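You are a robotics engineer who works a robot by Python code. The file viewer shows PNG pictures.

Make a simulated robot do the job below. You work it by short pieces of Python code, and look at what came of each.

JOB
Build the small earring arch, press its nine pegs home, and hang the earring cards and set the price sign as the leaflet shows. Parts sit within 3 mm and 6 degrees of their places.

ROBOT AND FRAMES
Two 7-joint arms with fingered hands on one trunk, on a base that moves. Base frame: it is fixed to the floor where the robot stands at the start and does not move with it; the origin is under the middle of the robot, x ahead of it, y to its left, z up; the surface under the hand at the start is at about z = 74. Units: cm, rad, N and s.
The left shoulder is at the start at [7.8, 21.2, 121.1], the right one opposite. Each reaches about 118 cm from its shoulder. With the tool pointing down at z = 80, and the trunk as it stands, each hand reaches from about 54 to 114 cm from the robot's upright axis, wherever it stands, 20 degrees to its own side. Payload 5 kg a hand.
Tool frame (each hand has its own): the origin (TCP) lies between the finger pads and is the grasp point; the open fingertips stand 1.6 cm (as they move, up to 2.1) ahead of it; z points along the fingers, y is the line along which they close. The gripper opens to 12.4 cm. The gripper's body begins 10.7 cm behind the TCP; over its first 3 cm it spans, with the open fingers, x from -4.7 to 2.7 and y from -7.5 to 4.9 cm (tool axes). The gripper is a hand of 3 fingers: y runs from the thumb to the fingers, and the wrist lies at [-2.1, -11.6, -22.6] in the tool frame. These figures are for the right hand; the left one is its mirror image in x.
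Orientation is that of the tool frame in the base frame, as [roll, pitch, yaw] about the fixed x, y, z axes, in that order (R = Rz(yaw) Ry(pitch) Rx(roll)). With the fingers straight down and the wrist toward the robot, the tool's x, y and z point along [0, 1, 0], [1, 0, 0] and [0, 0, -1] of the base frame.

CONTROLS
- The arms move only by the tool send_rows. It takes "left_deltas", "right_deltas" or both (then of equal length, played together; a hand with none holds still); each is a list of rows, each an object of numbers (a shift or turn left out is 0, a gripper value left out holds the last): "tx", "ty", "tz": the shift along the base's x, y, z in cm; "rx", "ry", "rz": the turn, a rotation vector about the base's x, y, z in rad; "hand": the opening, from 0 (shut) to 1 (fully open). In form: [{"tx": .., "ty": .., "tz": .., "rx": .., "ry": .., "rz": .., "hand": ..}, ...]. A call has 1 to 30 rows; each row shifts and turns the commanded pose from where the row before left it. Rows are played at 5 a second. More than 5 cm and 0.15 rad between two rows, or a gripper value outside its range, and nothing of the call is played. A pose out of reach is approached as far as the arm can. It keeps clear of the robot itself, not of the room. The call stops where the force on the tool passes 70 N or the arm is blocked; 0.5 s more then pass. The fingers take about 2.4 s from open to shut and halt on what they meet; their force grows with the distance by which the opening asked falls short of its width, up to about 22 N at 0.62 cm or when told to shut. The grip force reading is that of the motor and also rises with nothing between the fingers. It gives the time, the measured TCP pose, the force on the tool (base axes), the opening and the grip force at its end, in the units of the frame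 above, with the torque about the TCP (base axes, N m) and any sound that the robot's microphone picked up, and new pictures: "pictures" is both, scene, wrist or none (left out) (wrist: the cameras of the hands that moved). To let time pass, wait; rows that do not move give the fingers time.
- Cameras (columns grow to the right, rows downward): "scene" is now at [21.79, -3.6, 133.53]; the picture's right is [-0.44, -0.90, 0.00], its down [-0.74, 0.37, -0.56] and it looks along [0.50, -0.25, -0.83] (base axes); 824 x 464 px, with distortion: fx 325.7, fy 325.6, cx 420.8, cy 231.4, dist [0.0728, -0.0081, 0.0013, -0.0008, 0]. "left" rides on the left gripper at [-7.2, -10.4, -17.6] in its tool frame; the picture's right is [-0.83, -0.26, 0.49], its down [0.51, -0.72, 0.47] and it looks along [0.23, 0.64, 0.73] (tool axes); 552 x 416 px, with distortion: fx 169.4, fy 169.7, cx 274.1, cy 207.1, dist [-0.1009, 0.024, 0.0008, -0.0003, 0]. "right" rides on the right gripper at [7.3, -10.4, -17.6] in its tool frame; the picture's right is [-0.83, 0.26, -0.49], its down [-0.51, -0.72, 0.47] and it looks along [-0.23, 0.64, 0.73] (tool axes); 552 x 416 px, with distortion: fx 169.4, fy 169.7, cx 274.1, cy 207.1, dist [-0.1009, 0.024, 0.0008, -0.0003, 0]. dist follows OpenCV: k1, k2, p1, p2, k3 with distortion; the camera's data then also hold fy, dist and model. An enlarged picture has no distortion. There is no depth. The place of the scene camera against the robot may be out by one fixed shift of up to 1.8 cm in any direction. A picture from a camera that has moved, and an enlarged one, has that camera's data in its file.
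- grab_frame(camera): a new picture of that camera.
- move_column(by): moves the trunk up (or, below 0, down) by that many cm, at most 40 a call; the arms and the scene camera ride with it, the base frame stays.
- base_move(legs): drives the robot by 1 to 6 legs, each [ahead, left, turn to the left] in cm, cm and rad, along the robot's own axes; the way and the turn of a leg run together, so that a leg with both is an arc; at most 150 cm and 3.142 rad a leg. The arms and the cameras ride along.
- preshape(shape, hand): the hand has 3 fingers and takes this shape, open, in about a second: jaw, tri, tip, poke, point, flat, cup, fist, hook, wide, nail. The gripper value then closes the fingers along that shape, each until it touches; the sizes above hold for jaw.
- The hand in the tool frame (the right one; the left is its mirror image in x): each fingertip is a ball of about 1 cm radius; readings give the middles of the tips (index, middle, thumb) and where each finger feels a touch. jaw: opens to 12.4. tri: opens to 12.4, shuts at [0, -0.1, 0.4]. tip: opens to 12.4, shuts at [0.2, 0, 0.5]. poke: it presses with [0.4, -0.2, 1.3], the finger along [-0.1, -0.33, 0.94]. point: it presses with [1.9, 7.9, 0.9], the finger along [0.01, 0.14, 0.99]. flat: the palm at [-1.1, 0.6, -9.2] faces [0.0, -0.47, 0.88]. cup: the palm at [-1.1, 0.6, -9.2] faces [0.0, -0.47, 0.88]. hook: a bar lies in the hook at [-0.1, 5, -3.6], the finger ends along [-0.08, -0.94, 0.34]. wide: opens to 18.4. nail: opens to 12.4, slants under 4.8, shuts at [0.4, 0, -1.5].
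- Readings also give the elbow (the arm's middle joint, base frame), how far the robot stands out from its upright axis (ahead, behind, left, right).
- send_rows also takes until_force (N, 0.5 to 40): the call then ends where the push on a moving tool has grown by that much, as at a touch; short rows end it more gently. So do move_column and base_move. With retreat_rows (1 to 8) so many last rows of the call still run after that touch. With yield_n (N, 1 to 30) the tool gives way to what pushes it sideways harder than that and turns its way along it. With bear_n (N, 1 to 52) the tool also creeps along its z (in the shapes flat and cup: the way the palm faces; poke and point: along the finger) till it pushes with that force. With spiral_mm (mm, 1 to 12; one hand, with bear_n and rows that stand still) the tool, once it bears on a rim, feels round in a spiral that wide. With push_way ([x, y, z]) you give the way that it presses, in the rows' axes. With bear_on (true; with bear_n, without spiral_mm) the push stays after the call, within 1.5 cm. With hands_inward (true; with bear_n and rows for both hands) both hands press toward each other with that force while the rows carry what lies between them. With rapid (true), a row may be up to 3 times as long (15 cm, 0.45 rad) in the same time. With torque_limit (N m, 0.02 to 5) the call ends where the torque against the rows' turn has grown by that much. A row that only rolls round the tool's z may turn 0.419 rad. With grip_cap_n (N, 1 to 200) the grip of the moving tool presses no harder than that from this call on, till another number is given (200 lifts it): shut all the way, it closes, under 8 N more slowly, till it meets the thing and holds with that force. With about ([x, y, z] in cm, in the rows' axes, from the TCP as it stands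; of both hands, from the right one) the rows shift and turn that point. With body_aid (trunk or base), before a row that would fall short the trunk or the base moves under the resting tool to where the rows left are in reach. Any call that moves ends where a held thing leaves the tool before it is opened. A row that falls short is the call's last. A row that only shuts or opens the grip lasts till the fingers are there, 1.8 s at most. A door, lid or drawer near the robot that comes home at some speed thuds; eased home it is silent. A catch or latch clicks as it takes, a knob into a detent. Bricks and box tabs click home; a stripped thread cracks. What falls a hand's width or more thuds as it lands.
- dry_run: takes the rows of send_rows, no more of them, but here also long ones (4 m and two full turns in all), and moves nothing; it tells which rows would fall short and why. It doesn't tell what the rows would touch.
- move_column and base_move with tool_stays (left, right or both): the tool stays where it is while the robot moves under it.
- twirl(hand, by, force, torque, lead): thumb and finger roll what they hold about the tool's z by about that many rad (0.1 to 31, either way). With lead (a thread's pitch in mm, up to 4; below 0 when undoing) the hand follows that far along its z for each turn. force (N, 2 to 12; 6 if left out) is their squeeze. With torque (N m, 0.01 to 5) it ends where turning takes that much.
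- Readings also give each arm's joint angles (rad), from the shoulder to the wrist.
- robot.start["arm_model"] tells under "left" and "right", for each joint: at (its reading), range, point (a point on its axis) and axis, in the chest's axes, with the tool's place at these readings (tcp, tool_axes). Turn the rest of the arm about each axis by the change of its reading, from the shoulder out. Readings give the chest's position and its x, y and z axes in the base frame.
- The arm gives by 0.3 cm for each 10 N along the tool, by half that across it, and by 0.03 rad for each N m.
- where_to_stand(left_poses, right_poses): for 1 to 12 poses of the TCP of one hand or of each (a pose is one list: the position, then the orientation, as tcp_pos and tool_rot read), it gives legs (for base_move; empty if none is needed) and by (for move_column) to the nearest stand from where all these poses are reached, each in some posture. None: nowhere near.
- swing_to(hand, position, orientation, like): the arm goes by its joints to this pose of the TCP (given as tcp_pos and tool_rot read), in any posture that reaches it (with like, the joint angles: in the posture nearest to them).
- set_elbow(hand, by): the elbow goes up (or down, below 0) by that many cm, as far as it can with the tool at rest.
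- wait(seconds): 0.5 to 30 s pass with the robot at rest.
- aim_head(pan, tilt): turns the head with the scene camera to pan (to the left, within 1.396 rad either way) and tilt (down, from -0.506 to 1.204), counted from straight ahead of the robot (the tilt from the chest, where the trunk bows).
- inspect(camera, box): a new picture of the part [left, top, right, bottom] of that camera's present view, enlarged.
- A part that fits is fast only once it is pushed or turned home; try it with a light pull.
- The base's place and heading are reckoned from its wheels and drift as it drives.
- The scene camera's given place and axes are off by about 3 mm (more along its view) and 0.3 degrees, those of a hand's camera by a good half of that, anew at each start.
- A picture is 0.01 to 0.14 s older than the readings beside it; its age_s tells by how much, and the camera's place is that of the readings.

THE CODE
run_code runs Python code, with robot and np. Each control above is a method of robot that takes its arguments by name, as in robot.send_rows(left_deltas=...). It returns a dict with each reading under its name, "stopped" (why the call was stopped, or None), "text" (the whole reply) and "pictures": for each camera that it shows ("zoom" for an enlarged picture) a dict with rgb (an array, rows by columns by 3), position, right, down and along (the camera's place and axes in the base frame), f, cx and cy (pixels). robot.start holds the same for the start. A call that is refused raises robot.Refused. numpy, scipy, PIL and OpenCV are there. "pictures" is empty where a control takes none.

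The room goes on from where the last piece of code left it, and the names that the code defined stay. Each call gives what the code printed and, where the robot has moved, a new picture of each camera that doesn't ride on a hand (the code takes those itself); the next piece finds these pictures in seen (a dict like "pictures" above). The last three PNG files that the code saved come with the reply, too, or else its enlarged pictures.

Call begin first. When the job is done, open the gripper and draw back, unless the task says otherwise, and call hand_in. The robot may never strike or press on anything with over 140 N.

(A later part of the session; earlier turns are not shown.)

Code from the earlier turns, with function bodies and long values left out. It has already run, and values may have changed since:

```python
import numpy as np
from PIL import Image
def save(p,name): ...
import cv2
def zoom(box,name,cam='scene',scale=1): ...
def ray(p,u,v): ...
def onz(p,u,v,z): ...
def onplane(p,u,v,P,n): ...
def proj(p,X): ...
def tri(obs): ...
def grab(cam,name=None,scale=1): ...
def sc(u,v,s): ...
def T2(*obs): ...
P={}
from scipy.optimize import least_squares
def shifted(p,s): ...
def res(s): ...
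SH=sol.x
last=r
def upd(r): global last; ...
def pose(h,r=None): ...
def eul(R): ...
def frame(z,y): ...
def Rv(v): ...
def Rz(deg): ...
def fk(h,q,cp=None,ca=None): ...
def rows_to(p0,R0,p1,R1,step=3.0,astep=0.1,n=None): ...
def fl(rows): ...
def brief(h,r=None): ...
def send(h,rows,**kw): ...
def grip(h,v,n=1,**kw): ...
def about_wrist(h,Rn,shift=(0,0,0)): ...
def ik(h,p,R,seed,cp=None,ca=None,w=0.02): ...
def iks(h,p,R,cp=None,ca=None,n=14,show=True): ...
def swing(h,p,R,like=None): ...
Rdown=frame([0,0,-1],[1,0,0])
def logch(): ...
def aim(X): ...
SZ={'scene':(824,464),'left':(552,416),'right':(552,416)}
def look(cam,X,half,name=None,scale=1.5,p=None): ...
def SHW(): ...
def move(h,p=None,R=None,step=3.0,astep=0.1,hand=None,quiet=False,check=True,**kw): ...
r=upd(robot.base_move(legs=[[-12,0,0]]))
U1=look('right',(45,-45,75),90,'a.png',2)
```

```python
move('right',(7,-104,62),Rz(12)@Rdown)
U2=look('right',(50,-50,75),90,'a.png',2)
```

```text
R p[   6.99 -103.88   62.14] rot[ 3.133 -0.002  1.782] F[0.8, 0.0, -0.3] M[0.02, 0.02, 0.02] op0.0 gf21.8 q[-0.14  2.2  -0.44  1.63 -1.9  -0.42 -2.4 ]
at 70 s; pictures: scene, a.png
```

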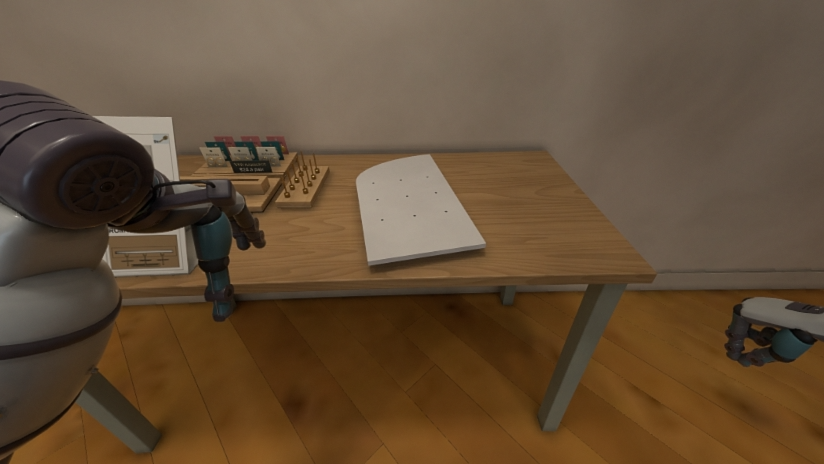

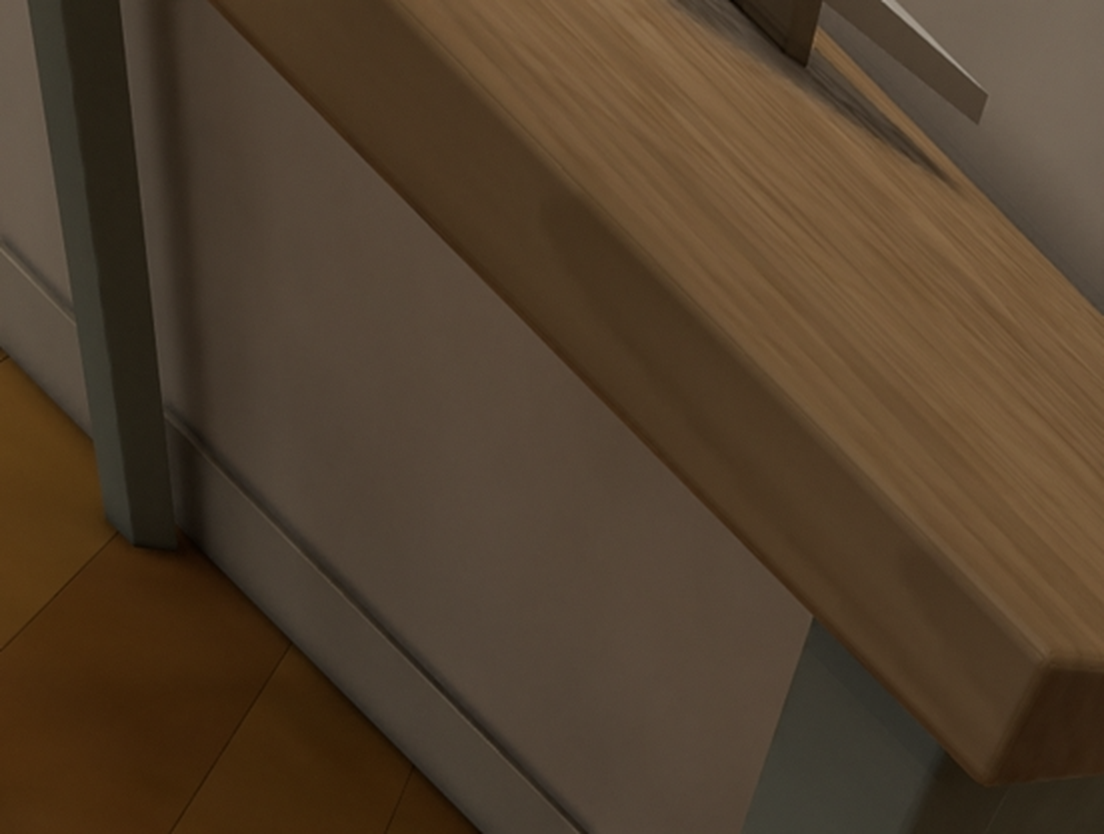

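```python
p,R=pose('right')
Rn=Rv(np.array([0.5,-0.85,0])*0.45)@R
move('right',about_wrist('right',Rn,(-8,0,-1)),Rn)
U2=look('right',(50,-50,75),80,'a.png',2)
```

```text
R p[  6.3  -99.6   68.42] rot[ 2.713 -0.132  1.809] F[0.3, 0.2, 0.2] M[-0.04, 0.03, -0.01] op0.0 gf21.6 q[ 0.23  2.   -0.66  1.76 -1.8  -0.68 -2.64]
at 71 s; pictures: scene, a.png
```

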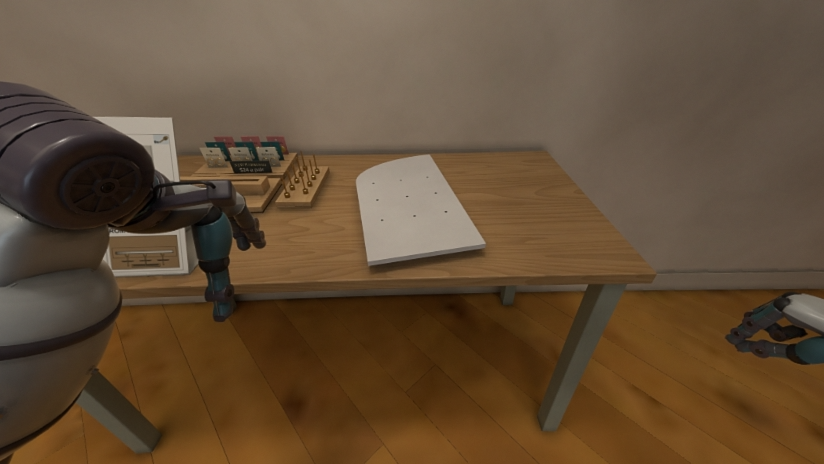

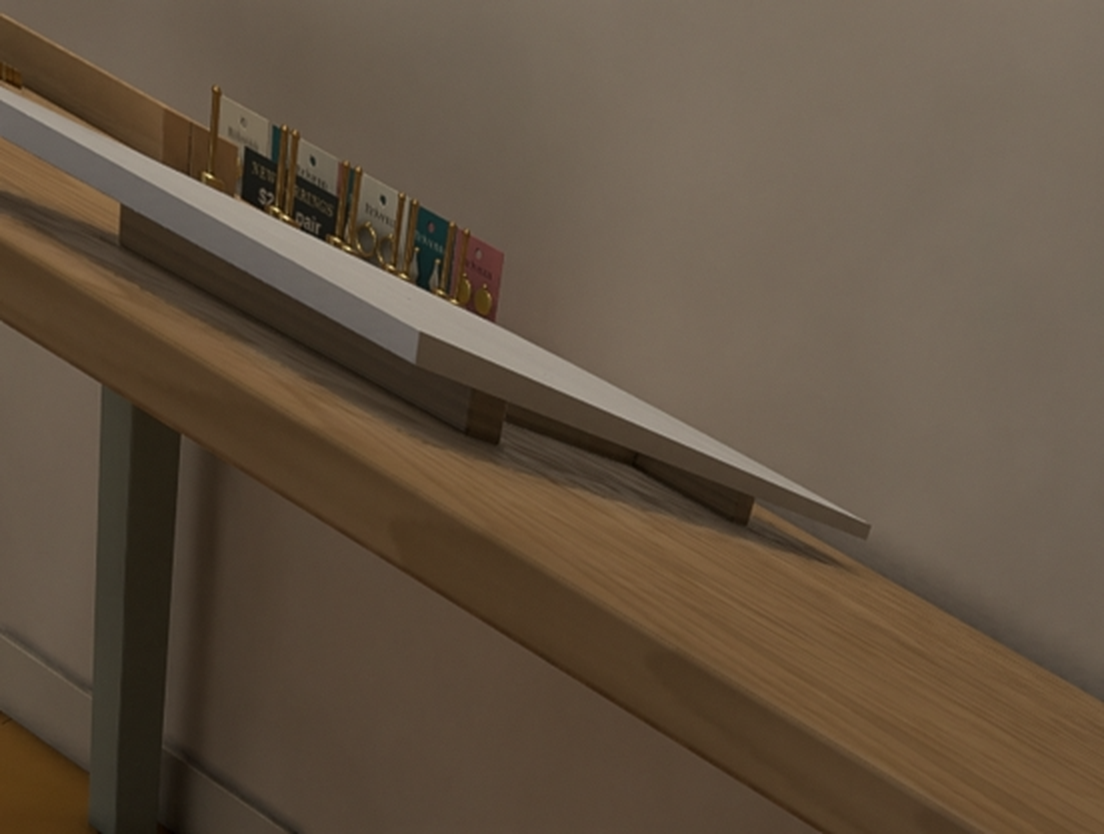

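```python
p,R=pose('right')
move('right',(4,-95,95),Rz(5)@Rdown)
Rm=frame([0,0,-1],[0,-1,0])
o=iks('right',(22,-50,108),Rm)
```

```text
R p[  3.94 -94.91  94.97] rot[ 3.135 -0.008  1.659] F[0.8, -0.2, 0.6] M[0.01, -0.02, 0.02] op0.0 gf22.3 q[ 0.62  2.56 -0.68  2.01 -2.84 -0.34 -1.22]
 m0.00 [ 2.88  0.43 -1.99  1.59 -1.35  2.01 -0.64] elb [ -7. -74. 133.] wr [ 20. -38. 131.]
 m0.00 [ 2.88  0.43 -1.99  1.59  1.79 -2.01  2.5 ] elb [ -7. -74. 133.] wr [ 20. -38. 131.]
 m0.00 [ 2.88  0.43 -1.99  1.59  1.79 -2.01  2.5 ] elb [ -7. -74. 133.] wr [ 20. -38. 131.]
 m0.00 [ 2.88  0.43 -1.99  1.59  1.79 -2.01  2.5 ] elb [ -7. -74. 133.] wr [ 20. -38. 131.]
 m0.00 [ 2.88  0.43 -1.99  1.59 -1.35  2.01 -0.64] elb [ -7. -74. 133.] wr [ 20. -38. 131.]
at 74 s; pictures: scene
```

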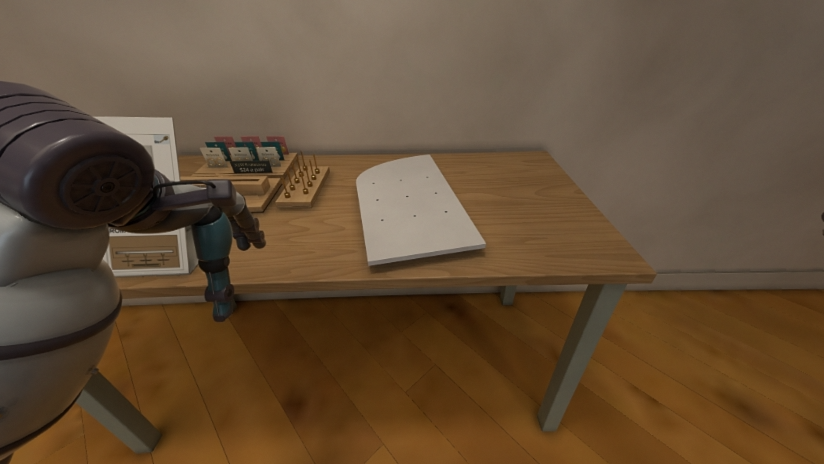

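```python
r=upd(robot.move_column(by=14));logch()
def Rside(h,tilt,yaw=0):
    s=1 if h=='right' else -1; t=np.radians(tilt)
    return Rz(yaw)@frame([0,s*np.cos(t),-np.sin(t)],[0,-s*np.sin(t),-np.cos(t)])
Rv1=Rv([0,0.45,0])@Rside('right',20)
o=iks('right',(20,-42,104),Rv1,show=12)
```

```text
[-39.5, 16.8] [  6.11  -0.26 121.02] 30.1
 m0.49 [ 2.04  0.76 -1.44  1.54  2.23 -1.52  2.49] elb [ -8. -87. 118.] wr [ 26. -59. 122.]
 m0.38 [ 1.87  0.73 -1.19  1.54  2.1  -1.63  2.56] elb [ -8. -86. 113.] wr [ 26. -59. 122.]
 m0.35 [ 1.84  0.72 -1.14  1.54  2.07 -1.65  2.58] elb [ -8. -86. 112.] wr [ 26. -59. 122.]
 m0.33 [ 1.8   0.7  -1.09  1.54 -1.1   1.68 -0.55] elb [ -8. -86. 110.] wr [ 26. -59. 122.]
 m0.24 [ 1.71  0.66 -0.93  1.54  1.95 -1.77  2.63] elb [ -8. -84. 107.] wr [ 26. -59. 122.]
 m0.21 [ 1.68  0.64 -0.88  1.54 -1.22  1.8  -0.5 ] elb [ -8. -83. 106.] wr [ 26. -59. 122.]
 m0.19 [ 1.66  0.63 -0.85  1.54 -1.23  1.82 -0.49] elb [ -7. -83. 105.] wr [ 26. -59. 122.]
 m0.17 [ 1.65  0.61 -0.82  1.54 -1.25  1.83 -0.49] elb [ -7. -82. 105.] wr [ 26. -59. 122.]
 m0.01 [ 1.53  0.5  -0.59  1.54 -1.39  1.99 -0.44] elb [ -7. -78.  99.] wr [ 26. -59. 122.]
 m0.00 [ 1.52  0.49 -0.57  1.54  1.74 -2.01  2.7 ] elb [ -7. -78.  99.] wr [ 26. -59. 122.]
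 m0.00 [ 1.52  0.49 -0.57  1.54  1.74 -2.01  2.7 ] elb [ -7. -78.  99.] wr [ 26. -59. 122.]
 m0.00 [ 1.52  0.49 -0.57  1.54  1.74 -2.01  2.7 ] elb [ -7. -78.  99.] wr [ 26. -59. 122.]
at 76 s; pictures: scene
```

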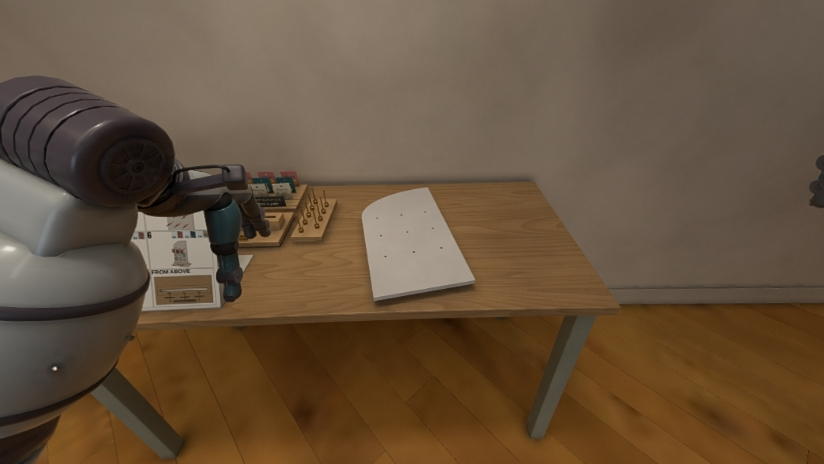

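```python
r=upd(robot.preshape(shape='jaw',hand='right'))
swing('right',(20,-42,104),Rv1,[1.8,0.7,-1.09,1.54,-1.1,1.68,-0.55])
aim((20,-48,108))
def profile(h,cam='scene',ext=(-14,14,-22,4),ppc=24):
    p,R=pose(h); z=look(cam,p+R@np.array([0,-1,-7]),140)
    ys=np.arange(ext[0],ext[1],1/ppc); zs=np.arange(ext[2],ext[3],1/ppc)
    Y,Z=np.meshgrid(ys,zs); X=p+Y.reshape(-1,1)*R[:,1]+Z.reshape(-1,1)*R[:,2]
    uv=proj(z,X).astype(np.float32).reshape(*Y.shape,2)
    im=cv2.remap(z['rgb'],uv[...,0],uv[...,1],cv2.INTER_CUBIC)
    im=np.clip(im*1.5,0,255).astype(np.uint8)
    for y in range(ext[0],ext[1],2):
        cv2.line(im,(int((y-ext[0])*ppc),0),(int((y-ext[0])*ppc),im.shape[0]),(255,255,0) if y==0 else (200,200,200),1)
    for zz in range(ext[2],ext[3],2):
        cv2.line(im,(0,int((zz-ext[2])*ppc)),(im.shape[1],int((zz-ext[2])*ppc)),(255,255,0) if zz==0 else (200,200,200),1)
    return im
ims=[]
for shp,v in [('jaw',0.25),('jaw',0.1),('nail',0.12),('tip',0.05)]:
    upd(robot.preshape(shape=shp,hand='right')); r=grip('right',v,3); print(shp,r['right_opening'],r['right_fingertips'])
    ims.append(profile('right',ext=(-10,8,-16,4),ppc=30))
Image.fromarray(np.vstack([np.hstack(ims[:2]),np.hstack(ims[2:])])).save('a.png')
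```

```text
R p[ 20.04 -41.95 104.1 ] rot[-1.922  0.446 -0.003] F[-0.5, 0.3, 0.0] M[-0.02, 0.01, 0.02] op11.8 gf0.1 q[ 1.78  0.69 -1.06  1.53 -1.12  1.7  -0.55]
jaw 3.16 [[0.88, 2.36, 0.49], [-1.47, 2.5, 0.51], [0.06, -2.6, 0.32]]
jaw 1.11 [[0.82, 1.59, 0.5], [-1.5, 1.65, 0.49], [-0.01, -1.62, 0.38]]
nail 1.56 [[0.53, 1.72, -1.46], [-1.26, -0.42, -5.63], [0.25, -1.69, -1.66]]
tip 0.58 [[0.33, 1.12, 0.54], [-1.29, -0.43, -5.73], [0.0, -1.41, 0.32]]
at 101 s; pictures: scene, a.png
```

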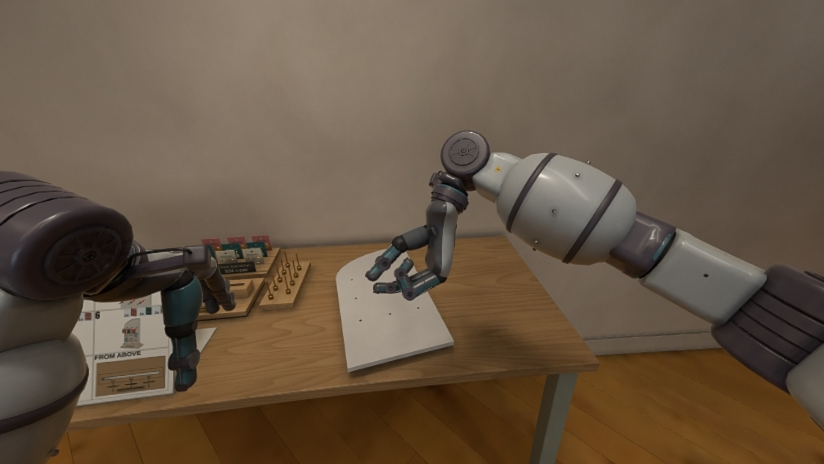

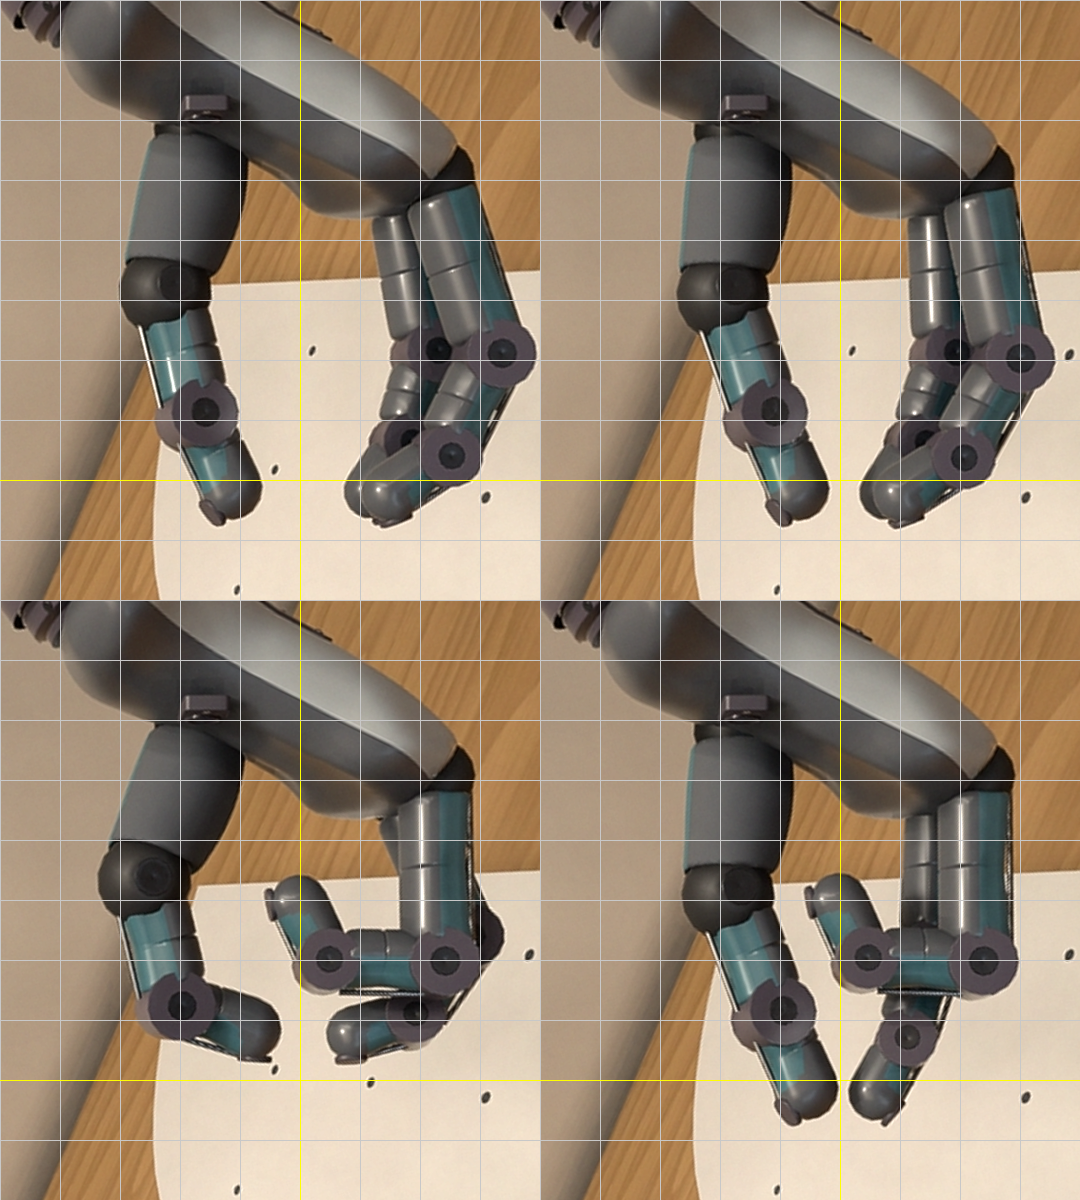

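```python
def spheres(h,q,cp=None,ca=None):
    tcp,R,pts=fk(h,q,cp,ca); sh,el,wr=pts[1],pts[3],pts[5]; S=[]
    for t in np.linspace(0.3,1,7): S.append((sh+(el-sh)*t,6.5,'upper'))
    L=np.linalg.norm(el-wr)
    for d in np.arange(0,L,3): S.append((wr+(el-wr)*d/L,7.5 if 13<d<29 else 5.7,'fore%d'%d))
    m=1 if h=='right' else -1
    for c,r_,n in [((-1.5*m,-8,-17.5),4,'cuff'),((0,-4,-13),3.8,'palm'),((-0.3*m,3,-10),3.4,'knuck'),((7.3*m,-10.4,-17.6),2.5,'cam'),((0,-4,-7),2,'thumb'),((-0.3*m,5.5,-4.2),2.5,'pip')]:
        S.append((tcp+R@np.array(c),r_,n))
    return S
def segd(X,a,b):
    t=np.clip((X-a)@(b-a)/((b-a)@(b-a)),0,1); return np.linalg.norm(X-a-t*(b-a))
def rectd(X,o,e1,e2):
    a=np.clip((X-o)@e1/(e1@e1),0,1);b=np.clip((X-o)@e2/(e2@e2),0,1);return np.linalg.norm(X-o-a*e1-b*e2)
OB={'leaf':(np.array([33.9,1.5,74.]),np.array([4.6,42.3,0]),np.array([12.65,-1.4,29.2])),
    'wall':(np.array([77.,-150,0]),np.array([29.,250,0]),np.array([0,0,250.])),
    'table':(np.array([19.5,-91.5,74]),np.array([16.3,139.2,0]),np.array([63.2,-7.3,0]))}
def clear(h,q=None,cp=None,ca=None):
    q=last[h+'_joint angles'] if q is None else q; out={}
    for k,(o,e1,e2) in OB.items():
        out[k]=min((round(float(rectd(c,o,e1,e2)-r_),1),n) for c,r_,n in spheres(h,q,cp,ca))
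    return out
def chest_at(x,y,hd=0):
    x0,y0,h0=last['robot x, y, heading']; Q=Rz(np.degrees(hd-h0))
    return Q@(np.array(last['chest position'])-[x0,y0,0])+[x,y,0],(Q@np.array(last['chest axes']).T).T
def Rfoot(yaw,lean=40,tilt=4):
    return Rz(yaw)@Rv([np.radians(lean),0,0])@Rv([0,np.radians(tilt),0])@Rdown
print(Rfoot(0))
cp,ca=chest_at(-15,-25)
for p_,R_ in [((64.3,7.2,78.5),Rfoot(-6.6)),((64.3,7.2,91),Rfoot(-6.6)),((68,-76.5,78.5),Rfoot(-20))]:
    o=iks('right',p_,R_,cp,ca,show=False)
    for m,q,e,wv in o[:5]: print(round(m,2),q.round(2),e.round(0),wv.round(0),clear('right',q,cp,ca))
    print()
o=iks('left',np.array([-52.6,-35.4,0])+(42,50,105),Rz(35)@Rdown)
```

```text
[[ 0.     0.998 -0.07 ]
 [ 0.766  0.045  0.641]
 [ 0.643 -0.053 -0.764]]
0.53 [ 1.59  0.13 -1.41  1.39  0.49 -0.86  1.78] [ 35. -49.  97.] [52. -8. 95.] {'leaf': (6.5, 'fore0'), 'wall': (22.4, 'pip'), 'table': (4.7, 'pip')}
0.51 [ 1.5   0.11 -1.29  1.39  0.45 -0.9   1.67] [ 33. -48.  94.] [52. -8. 95.] {'leaf': (6.5, 'fore0'), 'wall': (22.4, 'pip'), 'table': (4.7, 'pip')}
0.49 [ 1.46  0.09 -1.23  1.39  0.43 -0.92  1.62] [ 32. -47.  92.] [52. -8. 95.] {'leaf': (6.5, 'fore0'), 'wall': (22.4, 'pip'), 'table': (4.7, 'pip')}
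0.44 [ 1.34  0.04 -1.05  1.39  0.36 -0.98  1.46] [ 29. -45.  88.] [52. -8. 95.] {'leaf': (6.5, 'fore0'), 'wall': (22.4, 'pip'), 'table': (4.7, 'pip')}
0.4 [ 1.28 -0.   -0.96  1.39  0.33 -1.    1.37] [ 27. -43.  86.] [52. -8. 95.] {'leaf': (6.5, 'fore0'), 'wall': (22.4, 'pip'), 'table': (4.7, 'pip')}

0.56 [ 1.84  0.16 -1.51  1.51  0.68 -0.93  1.88] [ 39. -50. 108.] [ 52.  -8. 107.] {'leaf': (5.3, 'fore0'), 'wall': (22.4, 'pip'), 'table': (17.2, 'pip')}
0.53 [ 1.66  0.13 -1.28  1.51  0.59 -1.05  1.7 ] [ 37. -49. 101.] [ 52.  -8. 107.] {'leaf': (5.3, 'fore0'), 'wall': (22.4, 'pip'), 'table': (17.2, 'pip')}
0.53 [ 1.65  0.12 -1.26  1.51  0.58 -1.06  1.68] [ 36. -49. 100.] [ 52.  -8. 107.] {'leaf': (5.3, 'fore0'), 'wall': (22.4, 'pip'), 'table': (17.2, 'pip')}
0.44 [ 1.47  0.04 -1.02  1.51  0.46 -1.16  1.48] [ 33. -45.  94.] [ 52.  -8. 107.] {'leaf': (5.3, 'fore0'), 'wall': (22.4, 'pip'), 'table': (13.1, 'upper')}
0.42 [ 1.44  0.02 -0.98  1.51  0.44 -1.18  1.44] [ 32. -44.  92.] [ 52.  -8. 107.] {'leaf': (5.3, 'fore0'), 'wall': (22.4, 'pip'), 'table': (11.9, 'upper')}

1.22 [ 1.05  1.02 -0.5   1.29  1.56 -0.76  0.36] [  9. -86.  98.] [ 53. -89.  95.] {'leaf': (70.1, 'upper'), 'wall': (9.9, 'pip'), 'table': (4.7, 'pip')}
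1.22 [ 1.09  1.05 -0.58  1.29  1.61 -0.72  0.36] [  9. -87. 100.] [ 53. -89.  95.] {'leaf': (70.3, 'upper'), 'wall': (9.9, 'pip'), 'table': (4.7, 'pip')}
1.2 [ 1.01  0.98 -0.41  1.29  1.5  -0.81  0.36] [  9. -85.  97.] [ 53. -89.  95.] {'leaf': (69.7, 'upper'), 'wall': (9.9, 'pip'), 'table': (4.7, 'pip')}
1.2 [ 1.13  1.08 -0.68  1.29  1.67 -0.68  0.36] [  9. -87. 101.] [ 53. -89.  95.] {'leaf': (70.5, 'upper'), 'wall': (9.9, 'pip'), 'table': (4.7, 'pip')}
1.19 [ 1.14  1.08 -0.69  1.29  1.67 -0.67  0.36] [  9. -87. 102.] [ 53. -89.  95.] {'leaf': (70.5, 'upper'), 'wall': (9.9, 'pip'), 'table': (4.7, 'pip')}
at 101 s; pictures: none, as the robot has not moved
```

```python
def rel(p): 
    x,y,hd=last['robot x, y, heading']; return Rz(np.degrees(hd))@np.array(p,float)+[x,y,0]
def relR(R): return Rz(np.degrees(last['robot x, y, heading'][2]))@R
brief('left')
pl=rel((35,72,105));Rl=relR(Rz(50)@Rdown)
o=iks('left',pl,Rl)
print(robot.dry_run(left_deltas=fl(rows_to(*pose('left'),pl,Rl)))['text'])
```

```text
L p[ 16.38 -17.   101.34] rot[3.141 0.003 1.566] F[-0.7, -0.2, 0.4] M[0.04, -0.01, 0.01] op12.39 gf0.0 q[ 1.23  0.47 -0.32  2.16  0.52 -2.01  0.56]
 m0.30 [-0.42  0.96  1.46  2.21 -2.11  1.66 -2.39] elb [-64.  27. 105.] wr [-26.  29. 128.]
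 m0.29 [-0.31  0.95  1.4   2.21 -2.15  1.72 -2.43] elb [-63.  27. 103.] wr [-26.  29. 128.]
 m0.24 [ 1.95  0.17  1.32  2.21 -0.96 -1.77 -1.33] elb [  1.  -3. 114.] wr [-26.  29. 128.]
 m0.16 [ 1.23  2.41 -1.09  2.21  1.32 -0.7   1.16] elb [-65.  20. 146.] wr [-26.  29. 128.]
 m0.13 [-0.01  0.91  1.27  2.21 -2.26  1.88 -2.55] elb [-57.  25.  96.] wr [-26.  29. 128.]
 m0.00 [1.67 0.26 1.21 2.21 2.38 2.01 2.02] elb [ -3.   1. 102.] wr [-26.  29. 128.]
every row is in reach
left fingertips at the last pose, as now bent (base frame): [[-11.7, 41.0, 104.7], [-13.5, 42.7, 104.6], [-21.6, 30.8, 104.9]]
at 101 s; pictures: scene
```

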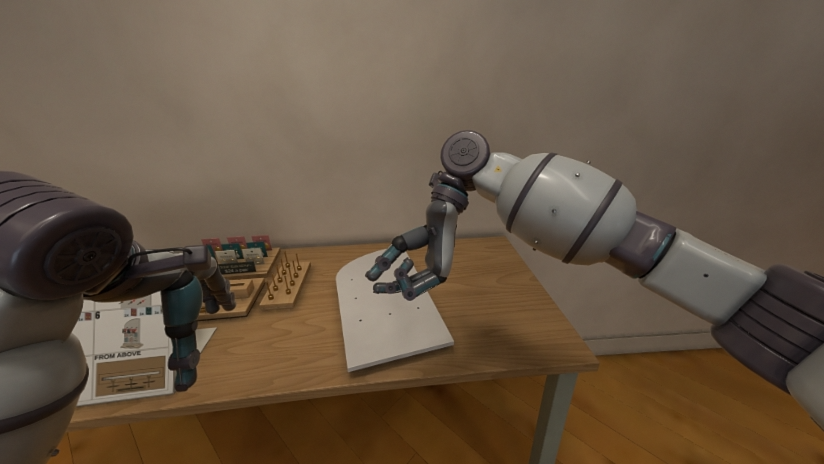

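```python
for q in [[0.4,0.6,0.4,1.7,0.3,-1.0,0.5],[0.0,0.5,0.3,1.7,0.3,-1.0,0.5],[0.3,0.8,0.2,1.6,0.3,-1.0,0.5],[0.2,0.9,0.6,1.5,0.3,-1.0,0.5]]:
    a,b,c=fk('left',q);o_=np.r_[last['robot x, y, heading'][:2],0];print(q,(a-o_).round(0),(c[3]-o_).round(0),(c[5]-o_).round(0),b[:,2].round(2))
```

```text
[0.4, 0.6, 0.4, 1.7, 0.3, -1.0, 0.5] [63. 69. 68.] [ 6. 49. 81.] [48. 62. 88.] [ 0.18  0.07 -0.98]
[0.0, 0.5, 0.3, 1.7, 0.3, -1.0, 0.5] [35. 59. 43.] [-10.  45.  82.] [31. 55. 68.] [-0.26 -0.05 -0.96]
[0.3, 0.8, 0.2, 1.6, 0.3, -1.0, 0.5] [56. 72. 60.] [ 4. 56. 87.] [47. 63. 82.] [-0.09  0.22 -0.97]
[0.2, 0.9, 0.6, 1.5, 0.3, -1.0, 0.5] [49. 95. 76.] [ 2. 60. 92.] [41. 80. 95.] [-0.04  0.34 -0.94]
at 101 s; pictures: none, as the robot has not moved
```

```python
QPARK_L=[0.3,1.0,0.85,1.6,0.3,-1.0,0.5]
a,b,c=fk('left',QPARK_L);print(a-np.r_[last['robot x, y, heading'][:2],0])
swing('left',a,b,QPARK_L)
upd(robot.preshape(shape='jaw',hand='right'))
cp,ca=chest_at(-15,-25)
q,e=ik('right',np.array([64,-22,98.]),Rfoot(-6.6),[1.6,0.4,-1.1,1.6,0.8,-0.9,1.5],cp,ca);print(q,e,clear('right',q,cp,ca))
a,b,c=fk('right',q);print(a)
swing('right',a,b,q)
r=upd(robot.base_move(legs=[[37.5,10.7,0.008]]));print(r['robot x, y, heading'],r['stopped']);brief('right');print(clear('right'),clear('left'))
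S4=aim((64,0,78))
grab('right','a.png',2);
```

```text
[ 52.803 100.188 103.638]
L p[  0.11  64.73 103.57] rot[ 2.554 -0.084  2.549] F[0.3, 0.5, -0.1] M[-0.01, 0.0, 0.01] op12.4 gf0.1 q[-0.14  1.16  0.97  1.6   0.37 -0.91  0.82]
[ 1.624  0.666 -1.08   1.871  0.906 -1.043  1.453] 1.0406950672943254e-06 {'leaf': (27.6, 'thumb'), 'wall': (19.4, 'pip'), 'table': (23.1, 'upper')}
[ 26.351 -33.042  98.   ]
R p[ 26.35 -33.02  97.97] rot[-3.07  -0.697  1.448] F[1.1, -0.4, 0.0] M[0.01, 0.02, -0.01] op11.67 gf0.0 q[ 1.58  0.65 -1.03  1.87  0.9  -1.07  1.43]
[-15.04, -25.02, -0.006] None
R p[ 64.15 -22.06  97.99] rot[-3.073 -0.697  1.451] F[0.3, -0.2, -0.3] M[0.02, -0.07, 0.0] op11.67 gf0.1 q[ 1.58  0.65 -1.03  1.87  0.9  -1.07  1.43]
{'leaf': (27.7, 'thumb'), 'wall': (19.1, 'pip'), 'table': (21.8, 'upper')} {'leaf': (21.0, 'cam'), 'wall': (61.5, 'pip'), 'table': (36.4, 'cam')}
at 117 s; pictures: scene, a.png
```

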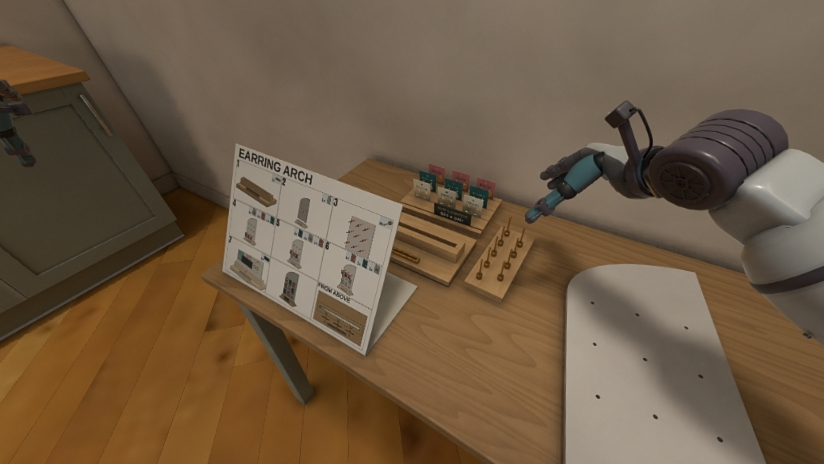

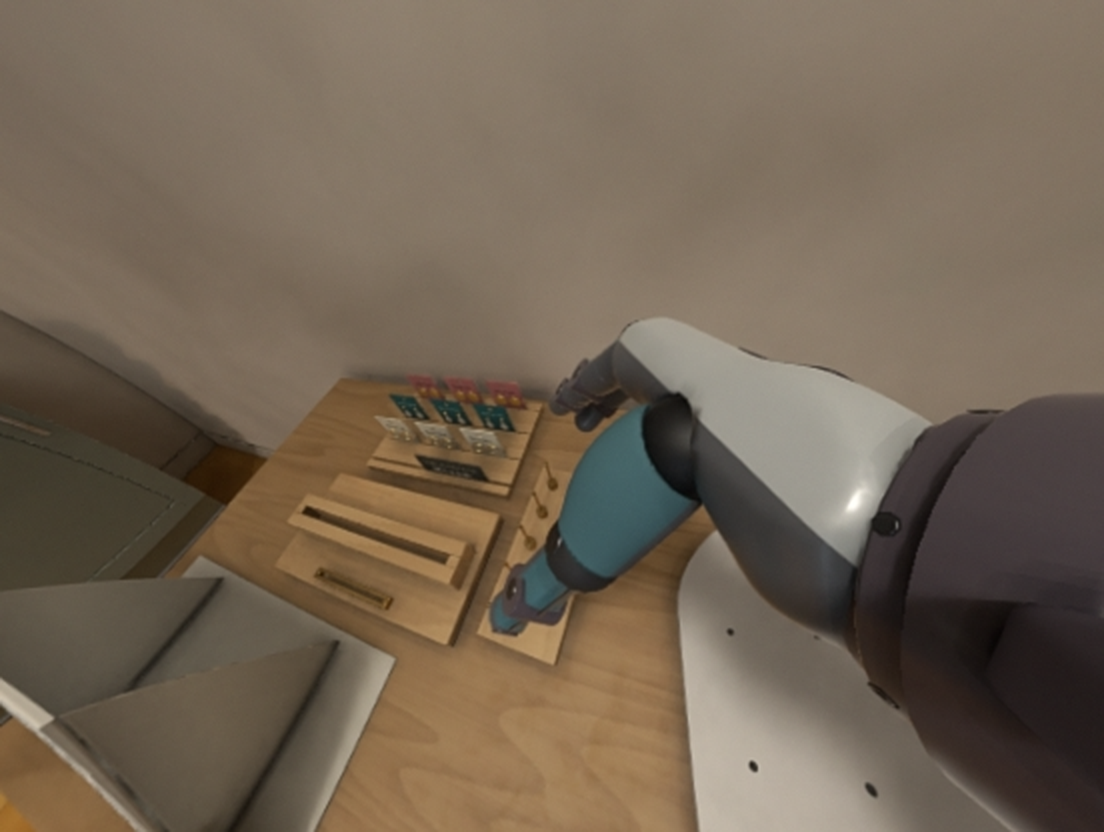

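```python
def overlay(z,pts,name,scale=2,segs=()):
    im=np.array(Image.fromarray(z['rgb']).resize((int(z['rgb'].shape[1]*scale),int(z['rgb'].shape[0]*scale)),Image.LANCZOS))
    def px(X): return tuple(int(round(a*16)) for a in (proj(z,[X])[0]+0.5)*scale-0.5)
    for X in pts:
        c=px(X)
        if max(abs(c[0]),abs(c[1]))<1e6: cv2.circle(im,c,3*16,(0,255,0),1,cv2.LINE_AA,4)
    for a,b in segs: cv2.line(im,px(a),px(b),(0,255,255),1,cv2.LINE_AA,4)
    Image.fromarray(im).save(name)
Za=look('right',(65,3,77),85)
overlay(Za,list(P.values()),'a.png')
Zb=look('scene',(66,0,77),110)
overlay(Zb,list(P.values()),'b.png',1.5)
```

```text
at 121 s; pictures: a.png, b.png
```

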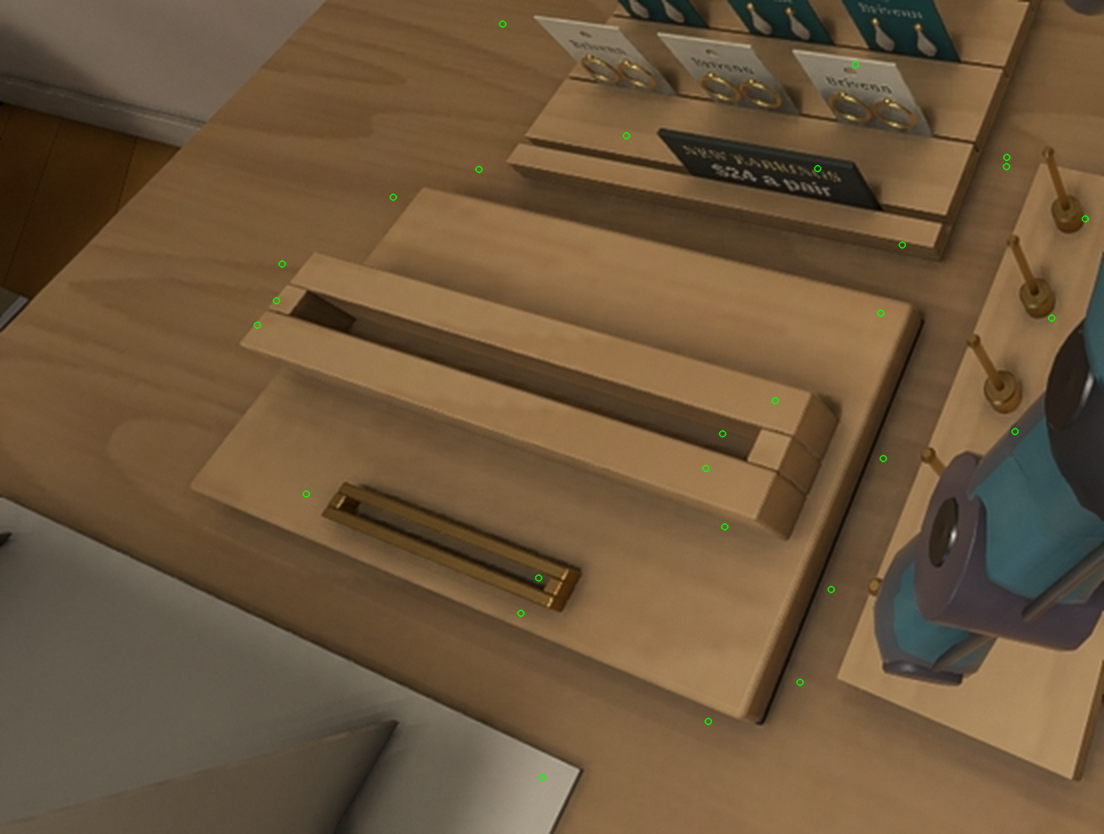

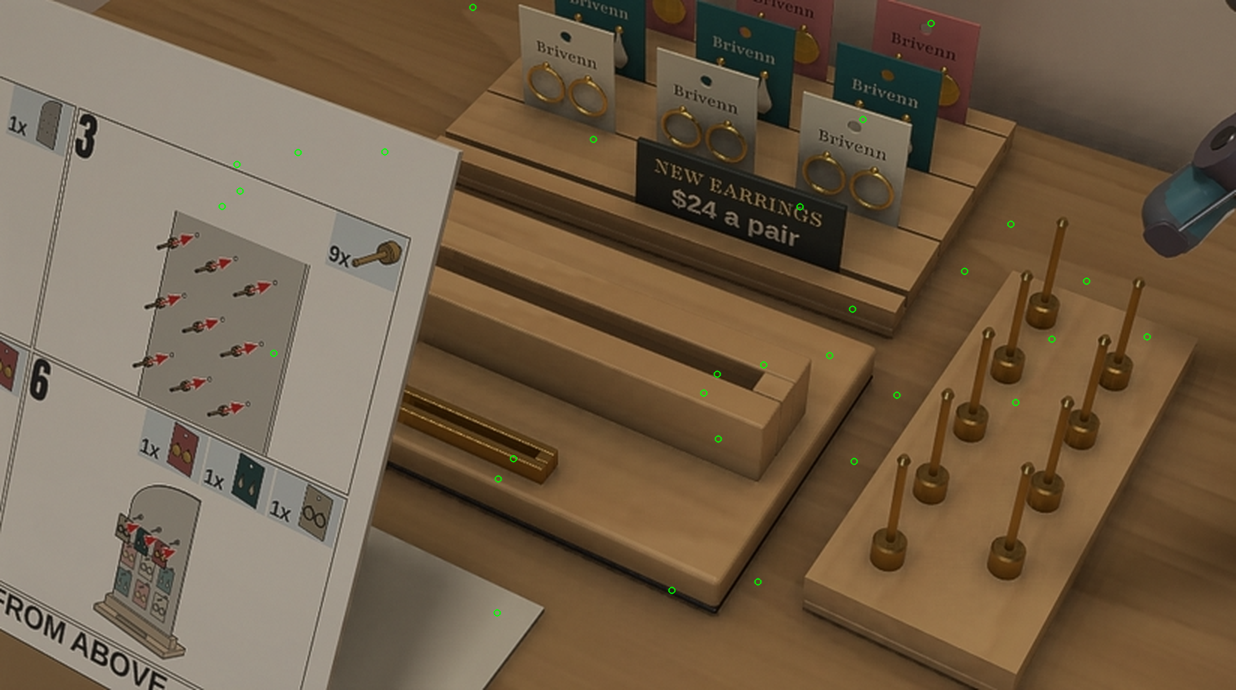

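```python
DR=np.zeros(3)
def M(X,d=None):
    d=DR if d is None else d
    return (Rz(np.degrees(d[2]))@(np.array(X,float)-[60,-25,0]))+[60+d[0],-25+d[1],0]
def localize(obs,prior=0.3):
    global DR
    def f(d):
        out=[]
        for p,s,X,uv in obs:
            X=P[X] if isinstance(X,str) else X
            o,dd=ray(p,*sc(*uv,s)); v=M(X,d)-o; out+=list(v-dd*(v@dd))
        return np.array(out+[prior*(d[2]-DR[2])])
    s=least_squares(f,DR); DR=s.x; print('drift',DR[:2].round(2),np.degrees(DR[2]).round(2),'rms',np.sqrt((s.fun**2).mean()*3).round(3))
localize([(Za,2,'pegL0',(1048,153)),(Za,2,'pegL3',(928,455)),(Za,2,'leaffoot',(581,769)),(Za,2,'blockNL',(838,677)),(Za,2,'slotFR',(761,426)),(Za,2,'slotNR',(746,459)),(Za,2,'slotFL',(308,290)),(Za,2,'slotNL',(288,316)),(Za,2,'signTL',(658,129)),(Za,2,'creamR_TR',(893,62)),(Za,2,'creamL_TL',(534,15))])
for k,(a,b) in {'slotFR':((761,426),(765,373)),'slotNR':((746,459),(752,392)),'pegL0':((1048,153),(1062,223)),'pegL3':((928,455),(947,394)),'leaffoot':((581,769),(544,607)),'signTL':((658,129),(638,138))}.items():
    print(k,T2((Za,2,*a),(Zb,1.5,*b)),M(P[k]))
sl=[onz(Za,*sc(*uv,2),79.5) for uv in [(761,426),(746,459),(288,316),(308,290)]];print(np.array(sl))
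rc=np.mean(sl,0);print(rc)
```

```text
drift [ 0.24 -1.49] -0.52 rms 0.098
slotFR (array([63.77, -7.47, 80.28]), [0.089, 0.089]) [63.921 -7.046 79.62 ]
slotNR (array([62.561, -7.314, 80.208]), [0.095, 0.095]) [62.615 -6.904 79.637]
pegL0 (array([ 75.053, -17.072,  82.996]), [0.056, 0.056]) [ 75.744 -16.565  81.922]
pegL3 (array([ 63.035, -15.132,  82.721]), [0.045, 0.045]) [ 63.267 -14.753  81.986]
leaffoot (array([52.666, -2.253, 74.828]), [0.02, 0.02]) [52.607 -1.795 74.114]
signTL (array([76.421,  3.267, 80.535]), [0.037, 0.037]) [77.006  3.985 79.681]
[[64.011 -6.952 79.5  ]
 [62.759 -6.825 79.5  ]
 [65.696 18.244 79.5  ]
 [66.994 18.143 79.5  ]]
[64.865  5.653 79.5  ]
at 121 s; pictures: none, as the robot has not moved
```

```python
Rf=Rfoot(-6.75)
move('right',(64.9,2,90),Rf,hand=0.62);print(clear('right'))
move('right',(64.9,5.4,83),Rf);print(clear('right'),last['right_fingertips'])
r=move('right',(64.9,5.4,78.6),Rf,step=1,until_force=5);print(clear('right'))
look('right',(65,5,78),90,'a.png',2);
```

```text
R p[65.06  1.83 90.22] rot[-3.07  -0.694  1.452] F[0.3, 0.4, 0.5] M[0.05, -0.01, 0.02] op7.6 gf0.0 q[ 1.57  0.2  -1.17  1.58  0.58 -1.08  1.6 ]
{'leaf': (8.3, 'cam'), 'wall': (21.2, 'pip'), 'table': (16.5, 'pip')}
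R p[64.85  5.57 82.73] rot[-3.073 -0.702  1.456] F[-0.4, 0.3, -0.2] M[0.03, 0.03, -0.02] op7.6 gf0.1 q[ 1.49  0.13 -1.21  1.47  0.48 -0.97  1.61]
{'leaf': (5.9, 'cam'), 'wall': (21.9, 'pip'), 'table': (9.0, 'pip')} [[0.85, 4.86, 0.44], [-1.5, 4.83, 0.49], [0.01, -4.99, 0.28]]
R p[64.92  5.33 79.06] rot[-3.083 -0.704  1.463] F[0.3, -0.1, 4.4] M[0.0, -0.22, 0.01] op7.56 gf0.2 q[ 1.45  0.13 -1.22  1.43  0.44 -0.92  1.61] right_touch:[None, [-2.12, 4.8, 1.57], None]
{'leaf': (7.4, 'cam'), 'wall': (21.6, 'pip'), 'table': (5.4, 'pip')}
at 128 s; pictures: scene, a.png
```

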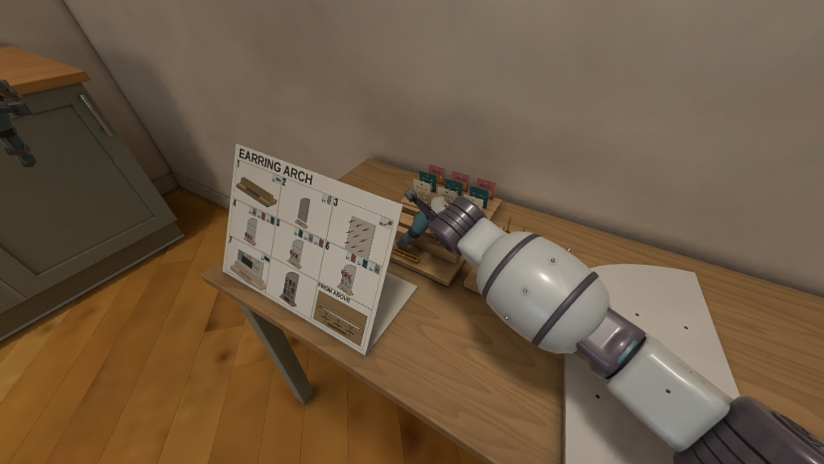

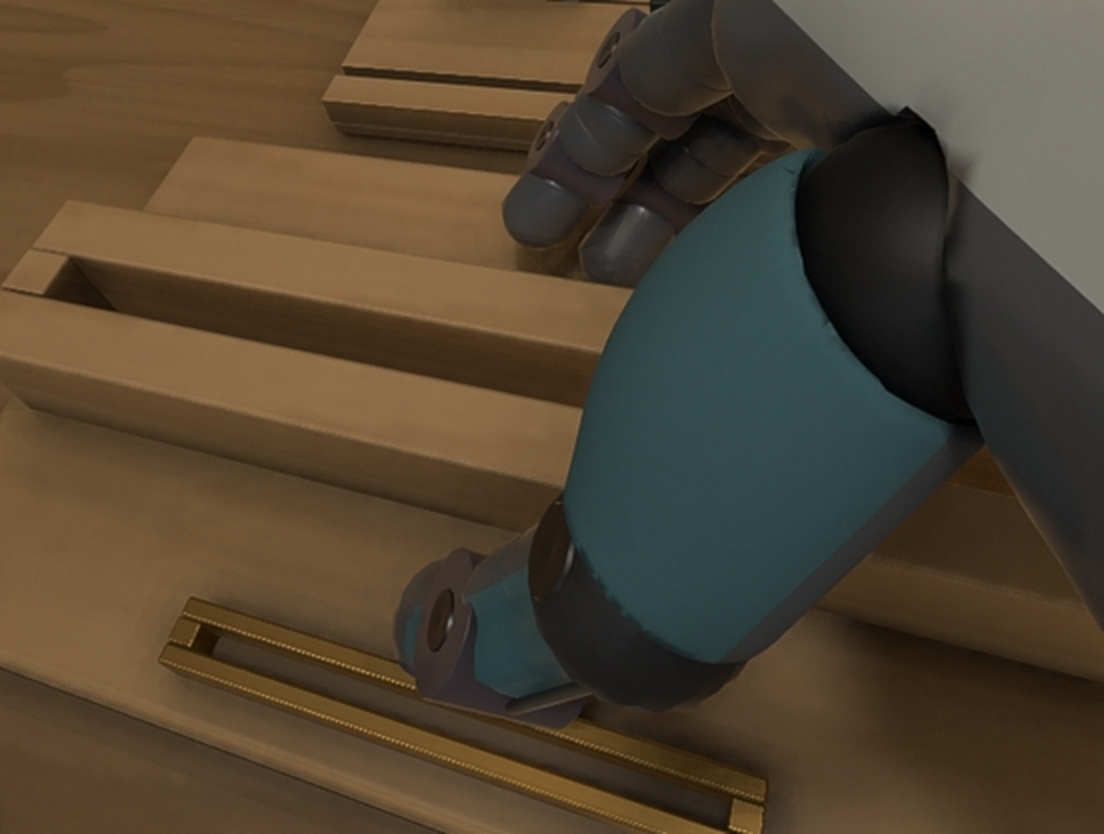

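```python
Rf=Rfoot(-6.75,30,3)
move('right',(64.9,5.5,79.6),Rf,step=1,astep=0.06);print(clear('right'))
r=move('right',(64.9,5.5,78.75),Rf,step=0.5,until_force=4)
r=grip('right',0.0,4);brief('right');print(last['right_fingertips'])
r=send('right',[{'tz':0.3}]*4+[{}]*3);brief('right');print(r.get('right_mean force'))
look('right',(65,5,78),130,'a.png',2);
```

```text
R p[64.79  5.53 79.17] rot[-3.078 -0.523  1.444] F[-0.6, -0.1, -0.3] M[0.03, -0.02, 0.01] op7.55 gf0.1 q[ 1.53  0.08 -1.27  1.39  0.47 -1.09  1.58]
{'leaf': (4.8, 'fore0'), 'wall': (21.7, 'pip'), 'table': (5.7, 'pip')}
R p[64.94  5.53 78.85] rot[-3.096 -0.52   1.451] F[0.2, 0.5, 1.3] M[-0.03, -0.05, -0.01] op7.54 gf0.0 q[ 1.52  0.08 -1.28  1.39  0.45 -1.09  1.58] right_touch:[None, [-2.01, 4.54, 1.54], None]
R p[64.99  5.5  78.82] rot[-3.096 -0.518  1.452] F[1.8, 1.3, 0.1] M[-0.05, -0.1, 0.0] op4.27 gf21.7 q[ 1.53  0.08 -1.28  1.39  0.45 -1.09  1.58] right_touch:[[0.84, 2.4, 0.47], [-1.72, 2.55, 0.68], [-0.05, -2.42, 0.25]]
[[0.78, 3.04, 0.44], [-1.54, 3.11, 0.58], [0.01, -3.08, 0.33]]
R p[65.1   5.62 79.47] rot[-3.095 -0.518  1.447] F[-2.4, -0.5, -12.4] M[-0.01, -0.06, -0.09] op4.05 gf21.9 q[ 1.53  0.07 -1.27  1.39  0.45 -1.1   1.58] right_touch:[[0.81, 2.48, 0.61], [-1.55, 2.45, 0.51], [-0.14, -2.43, 0.26]]
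[-1.95, -0.71, -12.87]
at 134 s; pictures: scene, a.png
```

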